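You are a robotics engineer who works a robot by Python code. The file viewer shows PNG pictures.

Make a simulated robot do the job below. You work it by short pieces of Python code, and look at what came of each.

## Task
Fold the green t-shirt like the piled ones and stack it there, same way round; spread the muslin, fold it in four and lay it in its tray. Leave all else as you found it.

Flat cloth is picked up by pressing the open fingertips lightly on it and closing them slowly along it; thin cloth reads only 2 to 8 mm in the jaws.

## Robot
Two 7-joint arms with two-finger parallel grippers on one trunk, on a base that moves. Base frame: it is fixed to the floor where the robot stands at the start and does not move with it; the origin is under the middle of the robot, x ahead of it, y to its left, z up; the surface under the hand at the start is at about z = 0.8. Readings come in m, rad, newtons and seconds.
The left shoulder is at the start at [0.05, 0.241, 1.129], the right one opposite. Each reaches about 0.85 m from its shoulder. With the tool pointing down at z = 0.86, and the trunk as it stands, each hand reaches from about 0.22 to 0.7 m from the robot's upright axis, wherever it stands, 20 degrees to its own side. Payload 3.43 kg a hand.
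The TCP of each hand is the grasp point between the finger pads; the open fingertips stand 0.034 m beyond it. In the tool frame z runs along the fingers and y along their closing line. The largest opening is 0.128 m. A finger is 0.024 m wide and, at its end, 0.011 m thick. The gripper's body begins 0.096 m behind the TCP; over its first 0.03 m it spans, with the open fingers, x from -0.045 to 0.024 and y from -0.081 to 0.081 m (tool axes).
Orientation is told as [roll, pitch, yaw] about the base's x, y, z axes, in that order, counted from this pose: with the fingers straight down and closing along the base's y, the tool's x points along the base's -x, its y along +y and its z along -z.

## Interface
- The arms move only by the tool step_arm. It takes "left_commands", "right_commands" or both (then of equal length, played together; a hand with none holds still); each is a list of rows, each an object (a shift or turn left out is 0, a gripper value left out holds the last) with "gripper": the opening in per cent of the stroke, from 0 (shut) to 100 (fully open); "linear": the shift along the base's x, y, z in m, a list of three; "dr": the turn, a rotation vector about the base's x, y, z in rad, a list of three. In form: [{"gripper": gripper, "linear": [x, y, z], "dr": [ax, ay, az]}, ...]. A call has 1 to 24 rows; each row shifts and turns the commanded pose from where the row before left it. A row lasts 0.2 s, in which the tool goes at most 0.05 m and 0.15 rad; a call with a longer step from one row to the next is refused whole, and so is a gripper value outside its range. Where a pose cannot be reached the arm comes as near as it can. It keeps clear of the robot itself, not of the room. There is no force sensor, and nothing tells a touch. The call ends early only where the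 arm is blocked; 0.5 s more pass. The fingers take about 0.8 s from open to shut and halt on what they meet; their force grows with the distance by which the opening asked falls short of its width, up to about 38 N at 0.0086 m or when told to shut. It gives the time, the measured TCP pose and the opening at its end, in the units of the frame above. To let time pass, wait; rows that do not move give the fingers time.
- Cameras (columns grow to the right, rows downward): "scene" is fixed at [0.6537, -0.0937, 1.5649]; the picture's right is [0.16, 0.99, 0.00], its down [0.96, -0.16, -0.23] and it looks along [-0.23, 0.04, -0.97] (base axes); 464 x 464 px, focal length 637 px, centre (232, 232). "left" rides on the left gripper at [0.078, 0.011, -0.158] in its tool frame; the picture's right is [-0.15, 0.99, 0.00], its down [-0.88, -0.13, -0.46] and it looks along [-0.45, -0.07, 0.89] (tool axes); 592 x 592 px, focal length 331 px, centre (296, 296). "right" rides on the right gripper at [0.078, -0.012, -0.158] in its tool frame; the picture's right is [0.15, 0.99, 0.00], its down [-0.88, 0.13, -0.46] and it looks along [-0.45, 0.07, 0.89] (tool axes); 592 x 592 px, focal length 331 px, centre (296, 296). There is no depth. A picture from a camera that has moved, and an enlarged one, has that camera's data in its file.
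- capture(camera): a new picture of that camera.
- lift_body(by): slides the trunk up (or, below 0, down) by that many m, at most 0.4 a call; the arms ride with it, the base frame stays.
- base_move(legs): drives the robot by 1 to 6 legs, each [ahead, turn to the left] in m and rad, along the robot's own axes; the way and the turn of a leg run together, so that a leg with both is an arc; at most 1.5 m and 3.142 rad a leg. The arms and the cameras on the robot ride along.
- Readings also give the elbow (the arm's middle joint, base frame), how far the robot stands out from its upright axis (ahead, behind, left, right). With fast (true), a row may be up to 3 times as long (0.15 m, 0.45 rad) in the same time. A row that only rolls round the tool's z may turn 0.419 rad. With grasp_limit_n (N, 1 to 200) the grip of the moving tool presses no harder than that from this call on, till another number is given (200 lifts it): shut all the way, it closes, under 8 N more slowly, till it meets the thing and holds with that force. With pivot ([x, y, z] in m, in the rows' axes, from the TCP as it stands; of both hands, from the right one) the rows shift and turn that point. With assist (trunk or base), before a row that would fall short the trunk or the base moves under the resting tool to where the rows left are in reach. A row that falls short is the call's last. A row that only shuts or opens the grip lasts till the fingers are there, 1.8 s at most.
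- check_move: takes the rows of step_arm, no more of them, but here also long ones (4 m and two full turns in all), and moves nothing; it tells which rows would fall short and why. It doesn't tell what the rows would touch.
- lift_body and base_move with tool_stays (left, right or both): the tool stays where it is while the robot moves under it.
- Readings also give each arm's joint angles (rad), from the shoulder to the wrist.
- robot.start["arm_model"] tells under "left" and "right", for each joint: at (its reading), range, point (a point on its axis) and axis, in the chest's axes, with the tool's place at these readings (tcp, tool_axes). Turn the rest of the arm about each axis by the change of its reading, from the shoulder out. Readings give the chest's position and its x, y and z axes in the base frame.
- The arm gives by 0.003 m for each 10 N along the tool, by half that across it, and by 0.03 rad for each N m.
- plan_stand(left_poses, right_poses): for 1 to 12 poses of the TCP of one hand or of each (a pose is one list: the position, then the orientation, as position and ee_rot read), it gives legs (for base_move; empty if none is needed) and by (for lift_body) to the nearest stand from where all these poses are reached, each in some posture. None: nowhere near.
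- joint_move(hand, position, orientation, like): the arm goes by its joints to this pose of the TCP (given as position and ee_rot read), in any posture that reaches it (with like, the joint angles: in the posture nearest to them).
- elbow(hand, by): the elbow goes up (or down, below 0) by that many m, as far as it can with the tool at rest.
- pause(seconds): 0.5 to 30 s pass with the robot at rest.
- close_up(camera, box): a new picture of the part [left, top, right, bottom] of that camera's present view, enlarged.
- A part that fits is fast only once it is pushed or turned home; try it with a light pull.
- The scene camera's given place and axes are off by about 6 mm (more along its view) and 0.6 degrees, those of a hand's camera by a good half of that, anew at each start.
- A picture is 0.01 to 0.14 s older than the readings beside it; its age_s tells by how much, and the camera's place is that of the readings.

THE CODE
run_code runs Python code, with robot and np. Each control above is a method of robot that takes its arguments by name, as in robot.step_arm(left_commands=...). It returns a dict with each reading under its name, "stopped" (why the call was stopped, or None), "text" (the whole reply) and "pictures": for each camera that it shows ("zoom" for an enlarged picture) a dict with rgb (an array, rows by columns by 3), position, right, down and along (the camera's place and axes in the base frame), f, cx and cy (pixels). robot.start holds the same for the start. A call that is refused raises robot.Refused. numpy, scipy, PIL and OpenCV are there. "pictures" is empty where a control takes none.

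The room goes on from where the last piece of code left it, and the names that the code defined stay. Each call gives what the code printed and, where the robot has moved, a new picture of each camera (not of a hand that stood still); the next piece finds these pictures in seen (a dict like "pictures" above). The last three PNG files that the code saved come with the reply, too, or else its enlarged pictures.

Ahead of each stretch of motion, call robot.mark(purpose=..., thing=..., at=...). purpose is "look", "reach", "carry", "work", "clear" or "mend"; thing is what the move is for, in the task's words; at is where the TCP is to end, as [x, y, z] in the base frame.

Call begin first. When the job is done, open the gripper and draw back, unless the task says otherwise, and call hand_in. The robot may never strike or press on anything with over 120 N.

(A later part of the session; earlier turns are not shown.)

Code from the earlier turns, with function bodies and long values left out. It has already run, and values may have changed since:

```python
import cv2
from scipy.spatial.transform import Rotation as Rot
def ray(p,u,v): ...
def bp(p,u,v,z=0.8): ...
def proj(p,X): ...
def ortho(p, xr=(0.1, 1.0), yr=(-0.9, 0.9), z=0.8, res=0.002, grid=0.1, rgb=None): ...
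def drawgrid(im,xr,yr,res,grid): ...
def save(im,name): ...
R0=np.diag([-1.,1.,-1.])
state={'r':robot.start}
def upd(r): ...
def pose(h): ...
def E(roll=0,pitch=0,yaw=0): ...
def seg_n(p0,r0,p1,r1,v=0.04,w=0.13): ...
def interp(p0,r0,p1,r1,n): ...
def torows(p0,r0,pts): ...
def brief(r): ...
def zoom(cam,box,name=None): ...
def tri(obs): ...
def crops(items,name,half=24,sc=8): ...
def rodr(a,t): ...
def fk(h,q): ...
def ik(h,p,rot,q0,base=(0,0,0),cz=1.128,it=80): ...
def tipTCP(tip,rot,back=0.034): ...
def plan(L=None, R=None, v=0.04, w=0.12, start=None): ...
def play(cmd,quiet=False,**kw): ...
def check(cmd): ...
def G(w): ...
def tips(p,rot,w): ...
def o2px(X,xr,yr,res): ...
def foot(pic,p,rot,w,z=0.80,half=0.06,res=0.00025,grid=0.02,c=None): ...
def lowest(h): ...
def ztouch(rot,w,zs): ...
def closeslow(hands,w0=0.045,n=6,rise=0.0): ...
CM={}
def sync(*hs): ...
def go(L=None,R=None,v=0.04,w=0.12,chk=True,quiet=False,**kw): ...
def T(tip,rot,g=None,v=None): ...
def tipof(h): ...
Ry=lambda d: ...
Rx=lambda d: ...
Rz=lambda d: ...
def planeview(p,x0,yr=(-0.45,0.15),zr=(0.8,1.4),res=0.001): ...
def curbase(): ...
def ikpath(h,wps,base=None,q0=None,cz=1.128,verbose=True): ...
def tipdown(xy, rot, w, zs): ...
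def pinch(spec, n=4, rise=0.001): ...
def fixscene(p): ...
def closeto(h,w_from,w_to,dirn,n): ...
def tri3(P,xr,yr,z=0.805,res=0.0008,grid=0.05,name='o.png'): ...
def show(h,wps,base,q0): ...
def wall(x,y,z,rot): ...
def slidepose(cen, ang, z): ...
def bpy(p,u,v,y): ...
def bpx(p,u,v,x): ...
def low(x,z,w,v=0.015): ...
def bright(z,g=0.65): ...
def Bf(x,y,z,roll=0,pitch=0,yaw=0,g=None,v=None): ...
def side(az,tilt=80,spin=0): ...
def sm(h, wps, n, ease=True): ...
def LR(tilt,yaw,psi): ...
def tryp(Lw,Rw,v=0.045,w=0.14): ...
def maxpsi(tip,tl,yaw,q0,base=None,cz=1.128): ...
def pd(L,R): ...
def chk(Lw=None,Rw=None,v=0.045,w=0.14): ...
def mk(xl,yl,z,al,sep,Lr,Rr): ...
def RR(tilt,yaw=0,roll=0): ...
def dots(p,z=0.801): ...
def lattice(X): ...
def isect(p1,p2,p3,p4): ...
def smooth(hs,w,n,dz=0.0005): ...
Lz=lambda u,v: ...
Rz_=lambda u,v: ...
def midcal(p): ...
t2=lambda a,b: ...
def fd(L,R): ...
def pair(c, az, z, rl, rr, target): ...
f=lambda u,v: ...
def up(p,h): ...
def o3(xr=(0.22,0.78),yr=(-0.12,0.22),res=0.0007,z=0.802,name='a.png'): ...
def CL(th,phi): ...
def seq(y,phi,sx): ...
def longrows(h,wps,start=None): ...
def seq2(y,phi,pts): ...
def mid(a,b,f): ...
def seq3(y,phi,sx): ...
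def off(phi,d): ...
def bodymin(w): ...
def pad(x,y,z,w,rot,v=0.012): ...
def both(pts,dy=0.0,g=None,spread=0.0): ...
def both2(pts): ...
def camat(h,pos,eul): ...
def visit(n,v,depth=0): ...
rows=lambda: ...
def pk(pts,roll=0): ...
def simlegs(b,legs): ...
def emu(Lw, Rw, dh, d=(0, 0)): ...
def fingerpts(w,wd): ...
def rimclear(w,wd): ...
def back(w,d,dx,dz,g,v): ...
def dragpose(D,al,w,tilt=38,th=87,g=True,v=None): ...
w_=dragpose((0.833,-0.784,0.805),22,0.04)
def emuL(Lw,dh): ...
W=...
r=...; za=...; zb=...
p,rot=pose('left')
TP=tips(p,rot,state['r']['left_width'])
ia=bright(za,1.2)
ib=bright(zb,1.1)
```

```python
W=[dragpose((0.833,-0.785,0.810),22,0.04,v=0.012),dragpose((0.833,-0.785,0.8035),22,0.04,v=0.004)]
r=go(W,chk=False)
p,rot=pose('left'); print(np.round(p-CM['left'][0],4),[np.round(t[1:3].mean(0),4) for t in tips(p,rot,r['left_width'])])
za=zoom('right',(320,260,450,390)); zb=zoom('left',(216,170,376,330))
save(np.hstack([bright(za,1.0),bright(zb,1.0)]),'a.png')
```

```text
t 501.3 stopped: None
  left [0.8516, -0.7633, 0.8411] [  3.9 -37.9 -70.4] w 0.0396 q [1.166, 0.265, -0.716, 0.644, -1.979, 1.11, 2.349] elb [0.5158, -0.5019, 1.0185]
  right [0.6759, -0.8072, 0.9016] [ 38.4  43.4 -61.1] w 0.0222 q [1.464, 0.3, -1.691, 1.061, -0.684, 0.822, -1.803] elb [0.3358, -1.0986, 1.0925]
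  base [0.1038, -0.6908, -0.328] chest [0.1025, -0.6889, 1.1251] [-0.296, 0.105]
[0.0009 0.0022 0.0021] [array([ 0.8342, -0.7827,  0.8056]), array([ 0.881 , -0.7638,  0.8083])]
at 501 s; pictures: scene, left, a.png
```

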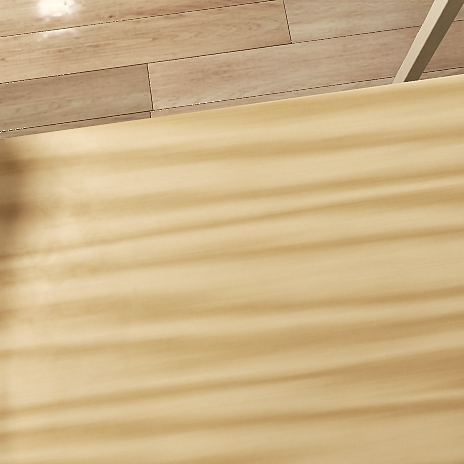

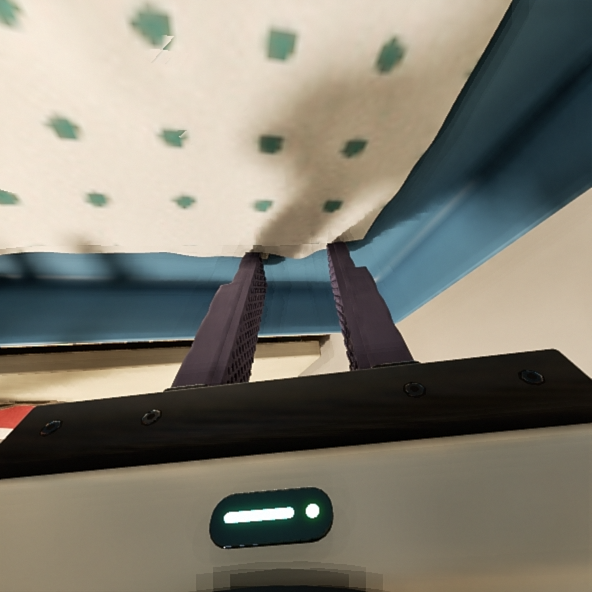

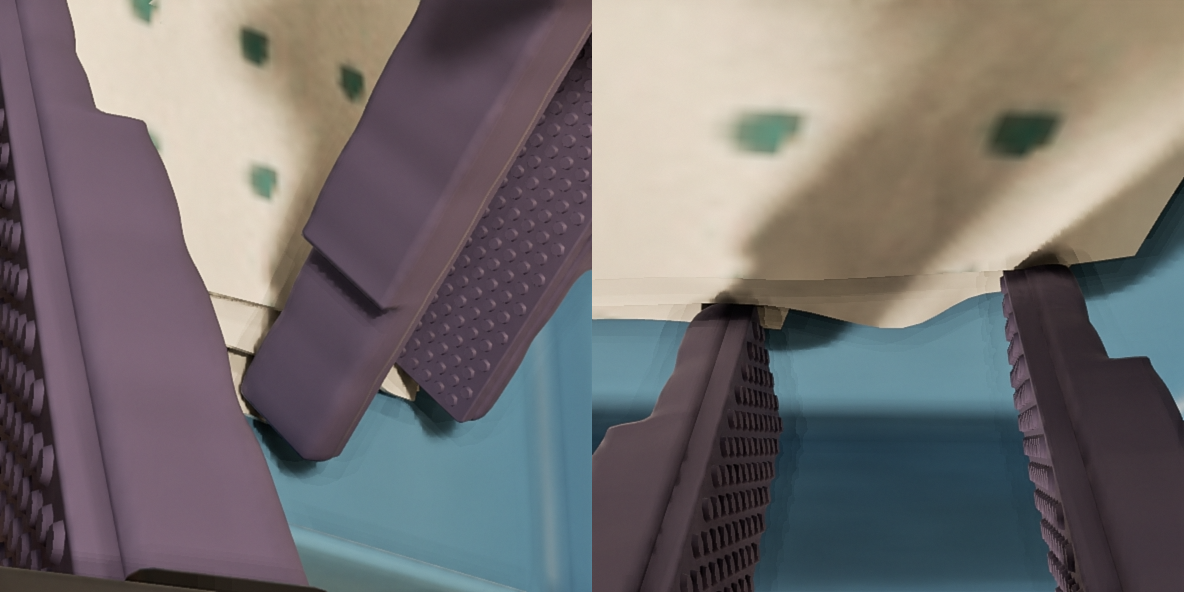

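```python
n=8; W=[]
for i in range(n+1):
    f=i/n; fg=min(1,(i+1)/n)
    w_=dragpose((0.833+0.029*f,-0.785-0.001*f,0.8035),22+6*f,0.04-0.029*f,th=87-4*f*f)
    W.append((w_[0],w_[1],G(0.04-0.029*fg)))
r=go(W,chk=True)
p,rot=pose('left'); print(np.round(p-CM['left'][0],4),[np.round(t[1:3].mean(0),4) for t in tips(p,rot,r['left_width'])])
za=zoom('right',(320,260,450,390)); zb=zoom('left',(196,150,396,350))
save(np.hstack([bright(za,1.0),bright(zb,1.0)]),'a.png')
```

```text
9 rows: every row is in reach
t 504.1 stopped: None
  left [0.8643, -0.7722, 0.8408] [  8.9 -37.9 -67.7] w 0.0108 q [1.155, 0.255, -0.764, 0.693, -2.082, 1.021, 2.506] elb [0.517, -0.5052, 1.0141]
  right [0.6756, -0.8071, 0.9019] [ 38.6  43.3 -60.8] w 0.0222 q [1.464, 0.3, -1.691, 1.061, -0.684, 0.822, -1.803] elb [0.3358, -1.0986, 1.0925]
  base [0.1038, -0.6908, -0.328] chest [0.1015, -0.6888, 1.1248] [-0.296, 0.105]
[0.0017 0.0005 0.002 ] [array([ 0.8638, -0.7856,  0.8056]), array([ 0.883 , -0.7755,  0.8083])]
at 504 s; pictures: scene, left, a.png
```

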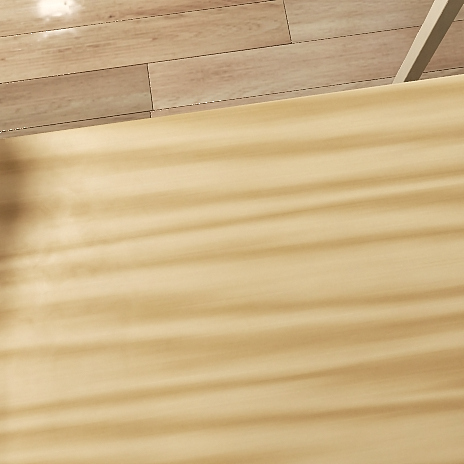

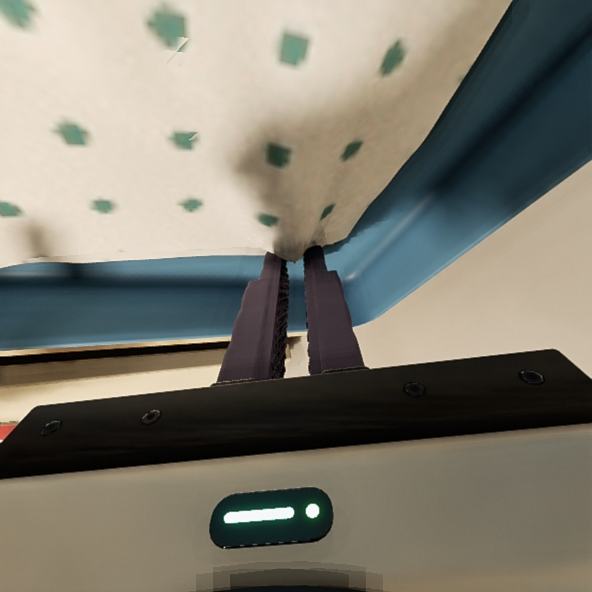

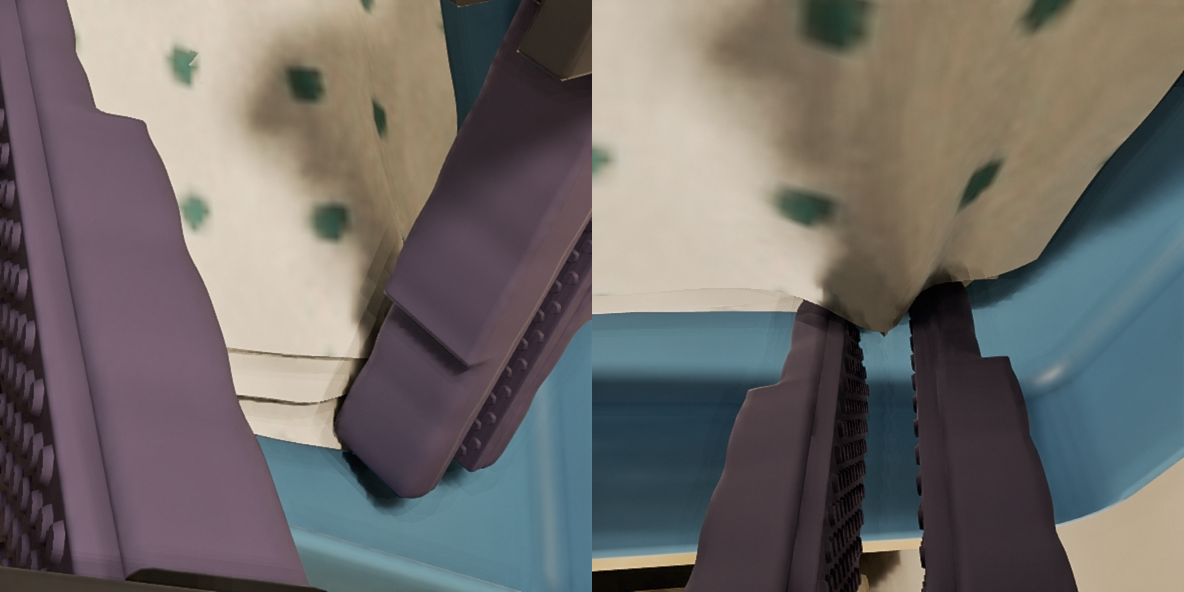

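```python
W=[dragpose((0.862,-0.787,0.822),28,0.011,th=83,g=False,v=0.012),dragpose((0.835,-0.75,0.88),20,0.04,th=80),dragpose((0.79,-0.68,0.92),8,0.06,th=72)]
Ls=sm('left',W,9)
ok=chk(Ls); print(ok)
if ok[0]:
    robot.mark(purpose='clear',thing='the folded muslin',at=W[-1][0].tolist())
    r=go(Ls,v=0.05,w=0.15,chk=False)
    pr=robot.capture(camera='right')['pictures']['right']; pl=robot.capture(camera='left')['pictures']['left']
    za=zoom('right',(230,90,490,410)); save(bright(za,1.2),'a.png')
    save(np.hstack([ortho(p,(0.62,1.0),(-0.88,-0.50),0.81,0.0006,0.05) for p in(pr,pl)]),'b.png')
```

```text
(True, '9 rows: every row is in reach')
t 506.3 stopped: None
  left [0.8144, -0.6643, 0.9641] [ 22.4 -35.7 -95.3] w 0.06 q [1.107, 0.672, -0.66, 1.283, -1.861, 1.33, 2.272] elb [0.5039, -0.3746, 1.0285]
  right [0.6761, -0.8072, 0.9013] [ 38.5  43.3 -61.1] w 0.0222 q [1.464, 0.3, -1.691, 1.061, -0.684, 0.822, -1.803] elb [0.3358, -1.0986, 1.0925]
  base [0.1038, -0.6908, -0.328] chest [0.1017, -0.6895, 1.1261] [-0.296, 0.105]
at 506 s; pictures: scene, left, a.png, b.png
```

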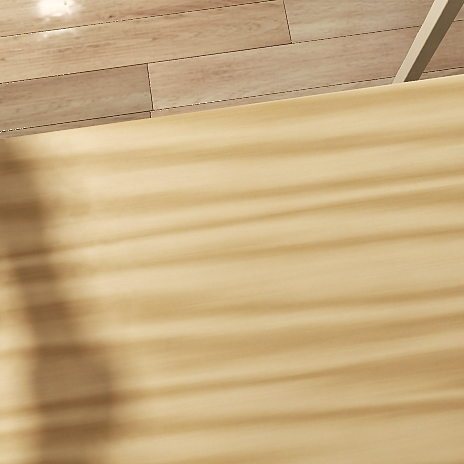

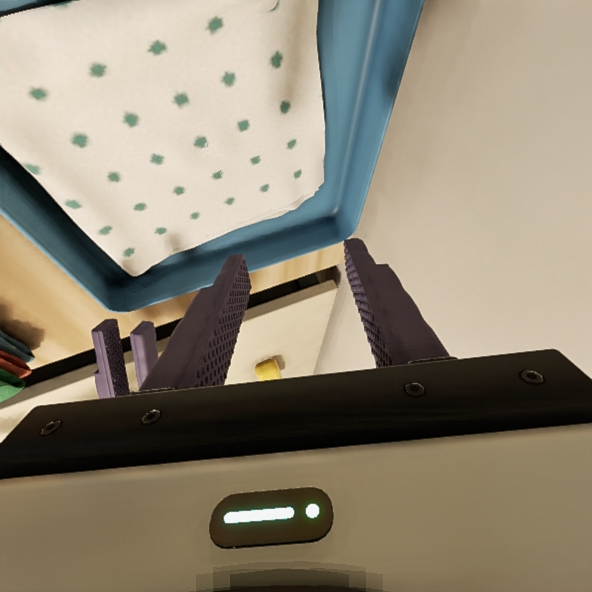

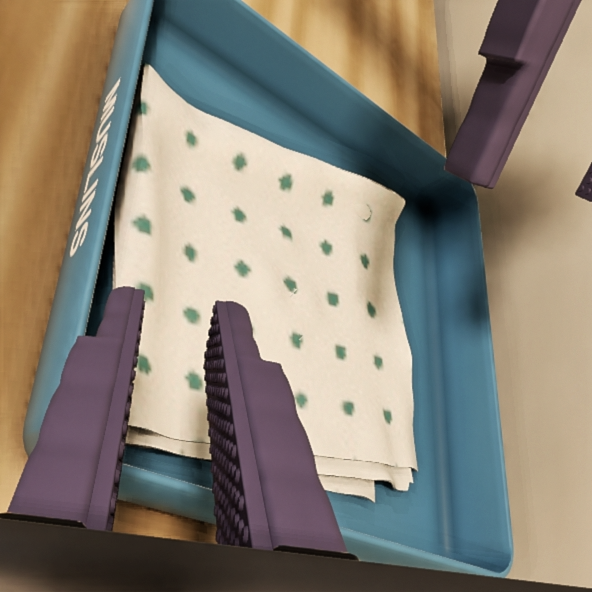

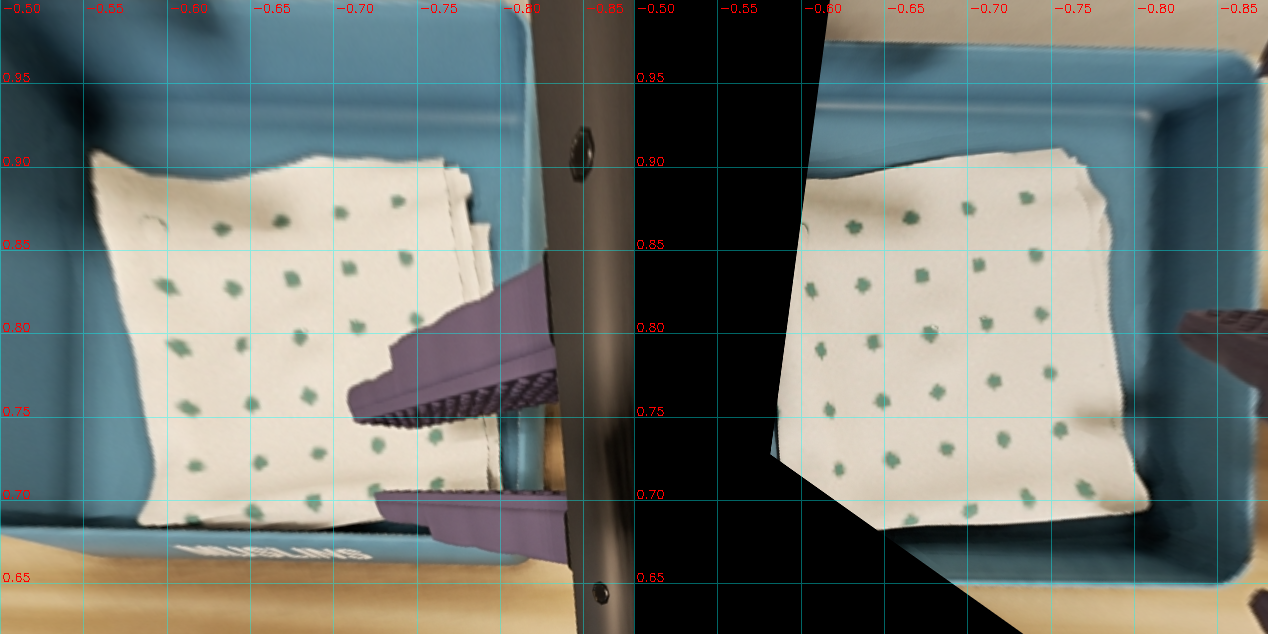

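```python
PT9={'left':pl,'right':pr}
rlf=E(0,-5,-25); rrf=E(0,0,-30)
rl0,rr0=CM['left'][1],CM['right'][1]
Lw=[T((0.75,-0.66,0.99),mid(rl0,rlf,0.35),G(0.09)),T((0.60,-0.66,1.07),rlf,100.0)]
Rw=[T((0.655,-0.83,0.98),mid(rr0,rrf,0.3),G(0.04)),T((0.50,-0.96,1.06),rrf,100.0)]
Ls,Rs=sm('left',Lw,15),sm('right',Rw,15)
ok=chk(Ls,Rs); print(ok)
for h,W in(('left',Ls),('right',Rs)): print(h,[bodymin(w) for w in W[::2]])
_=ikpath('left',Lw); _=ikpath('right',Rw)
```

```text
(False, '15 rows: left hand would fall short: row 8, 9, 10, 11, 12, 13, 14, 15 (row 8: joint 6, 7 at its end (1 is at the shoulder); short by 0.023 m and 0.122')
left [np.float64(0.996), np.float64(1.02), np.float64(1.059), np.float64(1.1), np.float64(1.138), np.float64(1.169), np.float64(1.19), np.float64(1.197)]
right [np.float64(0.894), np.float64(0.936), np.float64(1.007), np.float64(1.062), np.float64(1.109), np.float64(1.151), np.float64(1.179), np.float64(1.19)]
  left [ 0.74 -0.65  1.02] err 0.000 [ 1.21  0.73 -0.7   1.6  -1.94  1.67  2.96] elb [ 0.51 -0.36  1.06] wr [ 0.66 -0.56  1.22]
  left [ 0.6  -0.66  1.1 ] err 0.121 [ 2.52  0.39 -2.57  1.25 -0.45  1.51  3.  ] elb [ 0.43 -0.44  1.36] wr [ 0.67 -0.62  1.35]
  right [ 0.65 -0.85  1.01] err 0.000 [ 1.77  0.27 -1.75  1.   -0.75  1.2  -1.8 ] elb [ 0.33 -1.09  1.18] wr [ 0.62 -1.    1.19]
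  right [ 0.5  -0.96  1.09] err 0.000 [ 2.22  0.47 -1.86  1.49 -1.    1.65 -1.98] elb [ 0.25 -1.12  1.3 ] wr [ 0.5  -0.96  1.33]
at 506 s; pictures: scene
```

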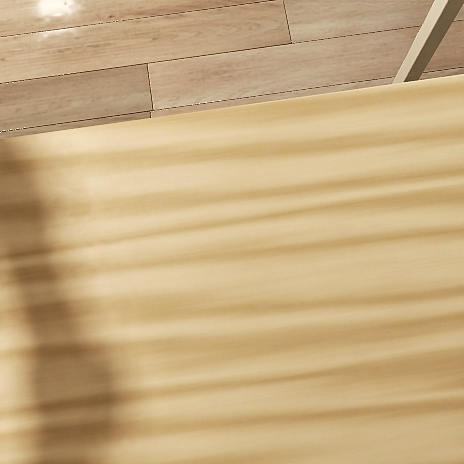

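```python
rrf=E(8,0,-22)
Lw=[T((0.77,-0.655,0.98),rl0,G(0.09)),T((0.67,-0.57,1.03),rl0,100.0)]
Rw=[T((0.655,-0.82,0.98),mid(rr0,rrf,0.3),G(0.04)),T((0.53,-0.86,1.06),rrf,100.0)]
Ls,Rs=sm('left',Lw,13),sm('right',Rw,13)
ok=chk(Ls,Rs); print(ok)
if ok[0]:
    robot.mark(purpose='clear',thing='the muslin and the shirt pile (hands clear)',at=Rw[-1][0].tolist())
    r=go(Ls,Rs,v=0.05,w=0.15,chk=False)
```

```text
(True, '14 rows: every row is in reach')
t 509.4 stopped: None
  left [0.6609, -0.5486, 1.055] [ 22.6 -35.7 -95.8] w 0.1282 q [0.84, 1.203, -0.304, 1.936, -1.503, 1.47, 2.512] elb [0.4148, -0.2373, 1.0604]
  right [0.5275, -0.8641, 1.0942] [  8.1   0.1 -21.9] w 0.1279 q [2.154, 0.316, -1.749, 1.421, -0.969, 1.541, -1.998] elb [0.2857, -1.0865, 1.2858]
  base [0.1038, -0.6908, -0.328] chest [0.1017, -0.6895, 1.1259] [-0.296, 0.105]
at 509 s; pictures: scene, right, left
```

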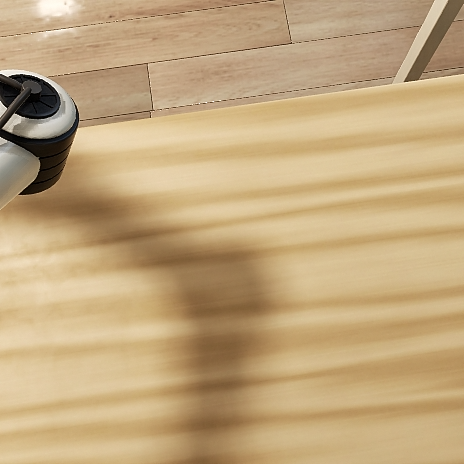

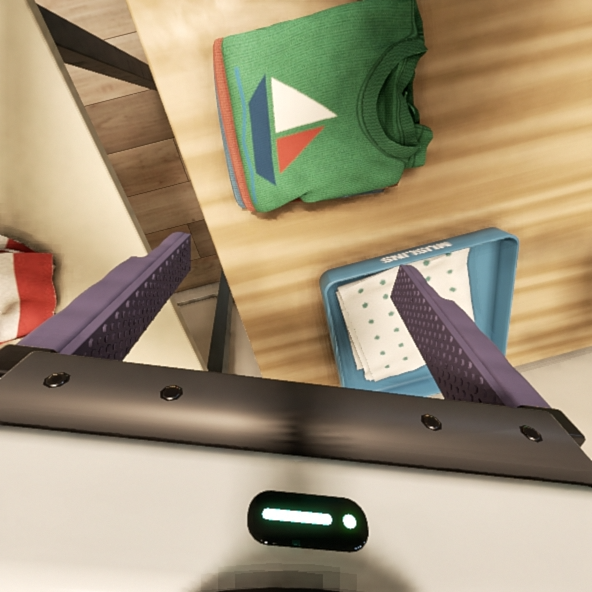

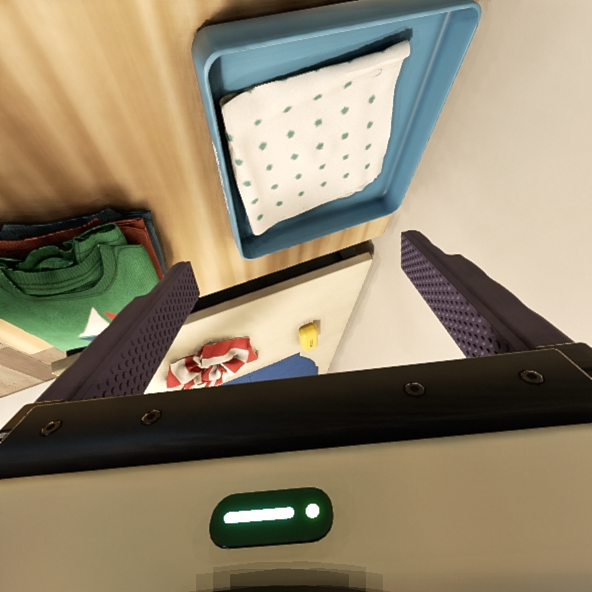

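```python
P=dict(seen); pr=P['right']; pl=P['left']
za=zoom('right',(195,0,445,250)); zb=zoom('left',(180,0,490,290)); zc=zoom('right',(305,215,525,415))
save(np.hstack([bright(za,0.9),cv2.resize(bright(zb,1.15),(592,592))]),'a.png'); save(bright(zc,1.2),'c.png')
save(np.hstack([ortho(pr,(0.28,1.0),(-1.0,-0.48),0.86,0.001,0.05),ortho(pl,(0.28,1.0),(-1.0,-0.48),0.84,0.001,0.05)]),'b.png')
print('tray rim',[np.round(bp(pl,u,v,0.84),3) for u,v in((207,45),(478,5),(398,205),(246,256))])
```

```text
tray rim [array([ 0.677, -0.529,  0.84 ]), array([ 0.941, -0.542,  0.84 ]), array([ 0.94 , -0.811,  0.84 ]), array([ 0.672, -0.81 ,  0.84 ])]
at 509 s; pictures: a.png, c.png, b.png
```

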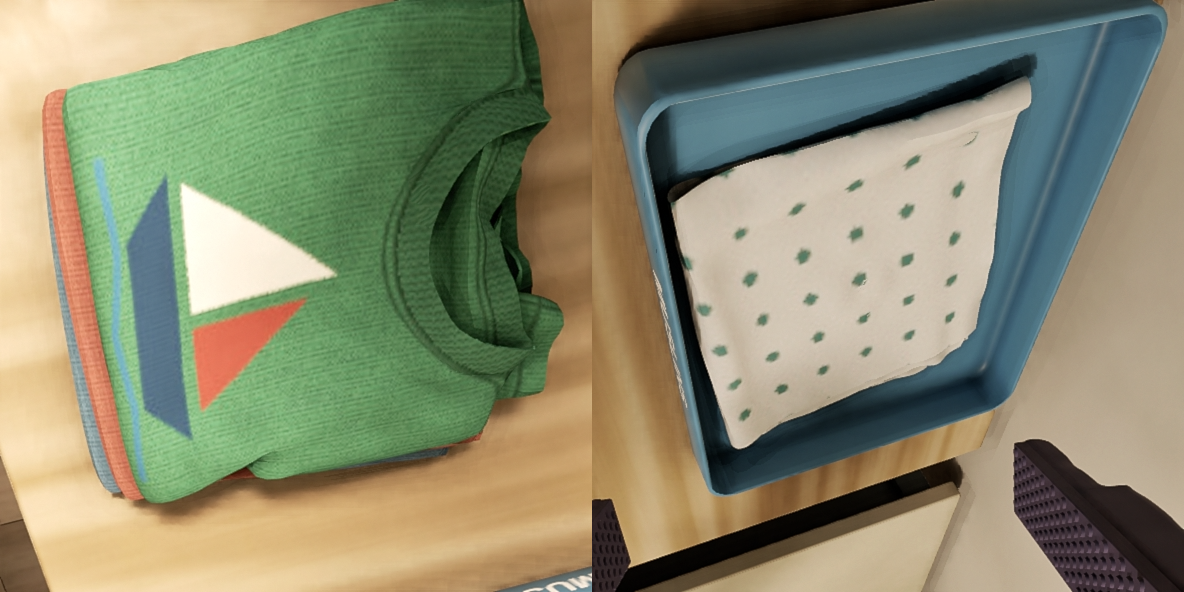

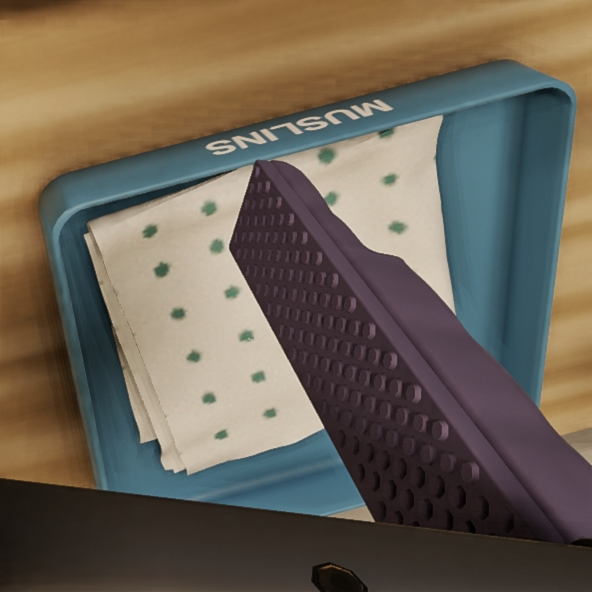

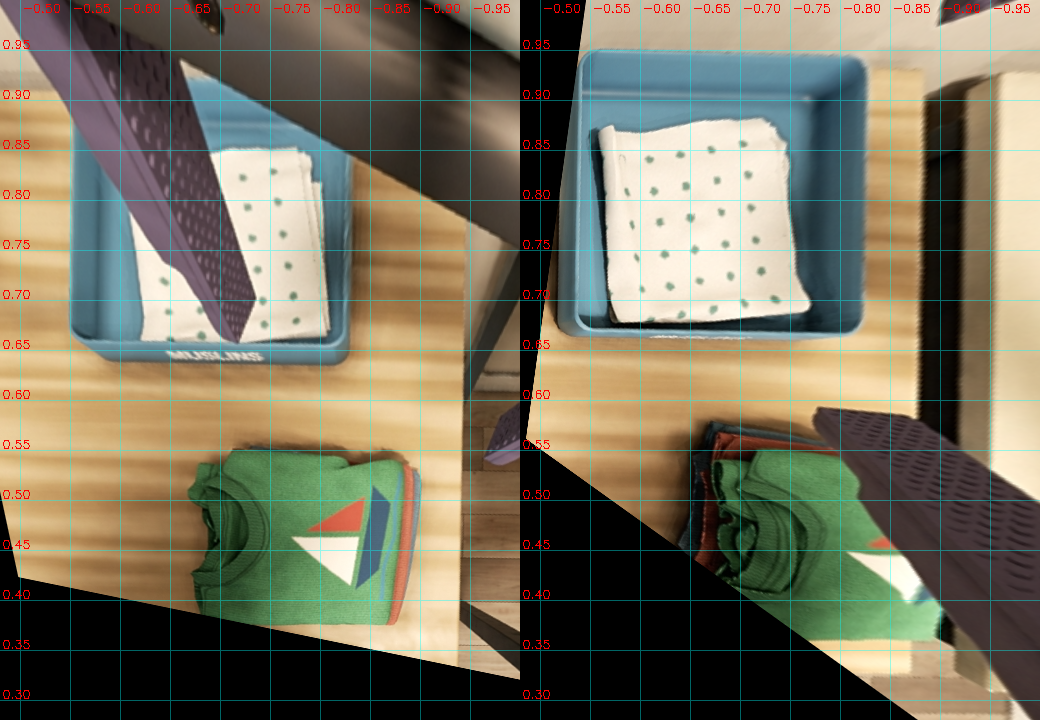

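Request:
hand_in()

```text
Handed in.
```

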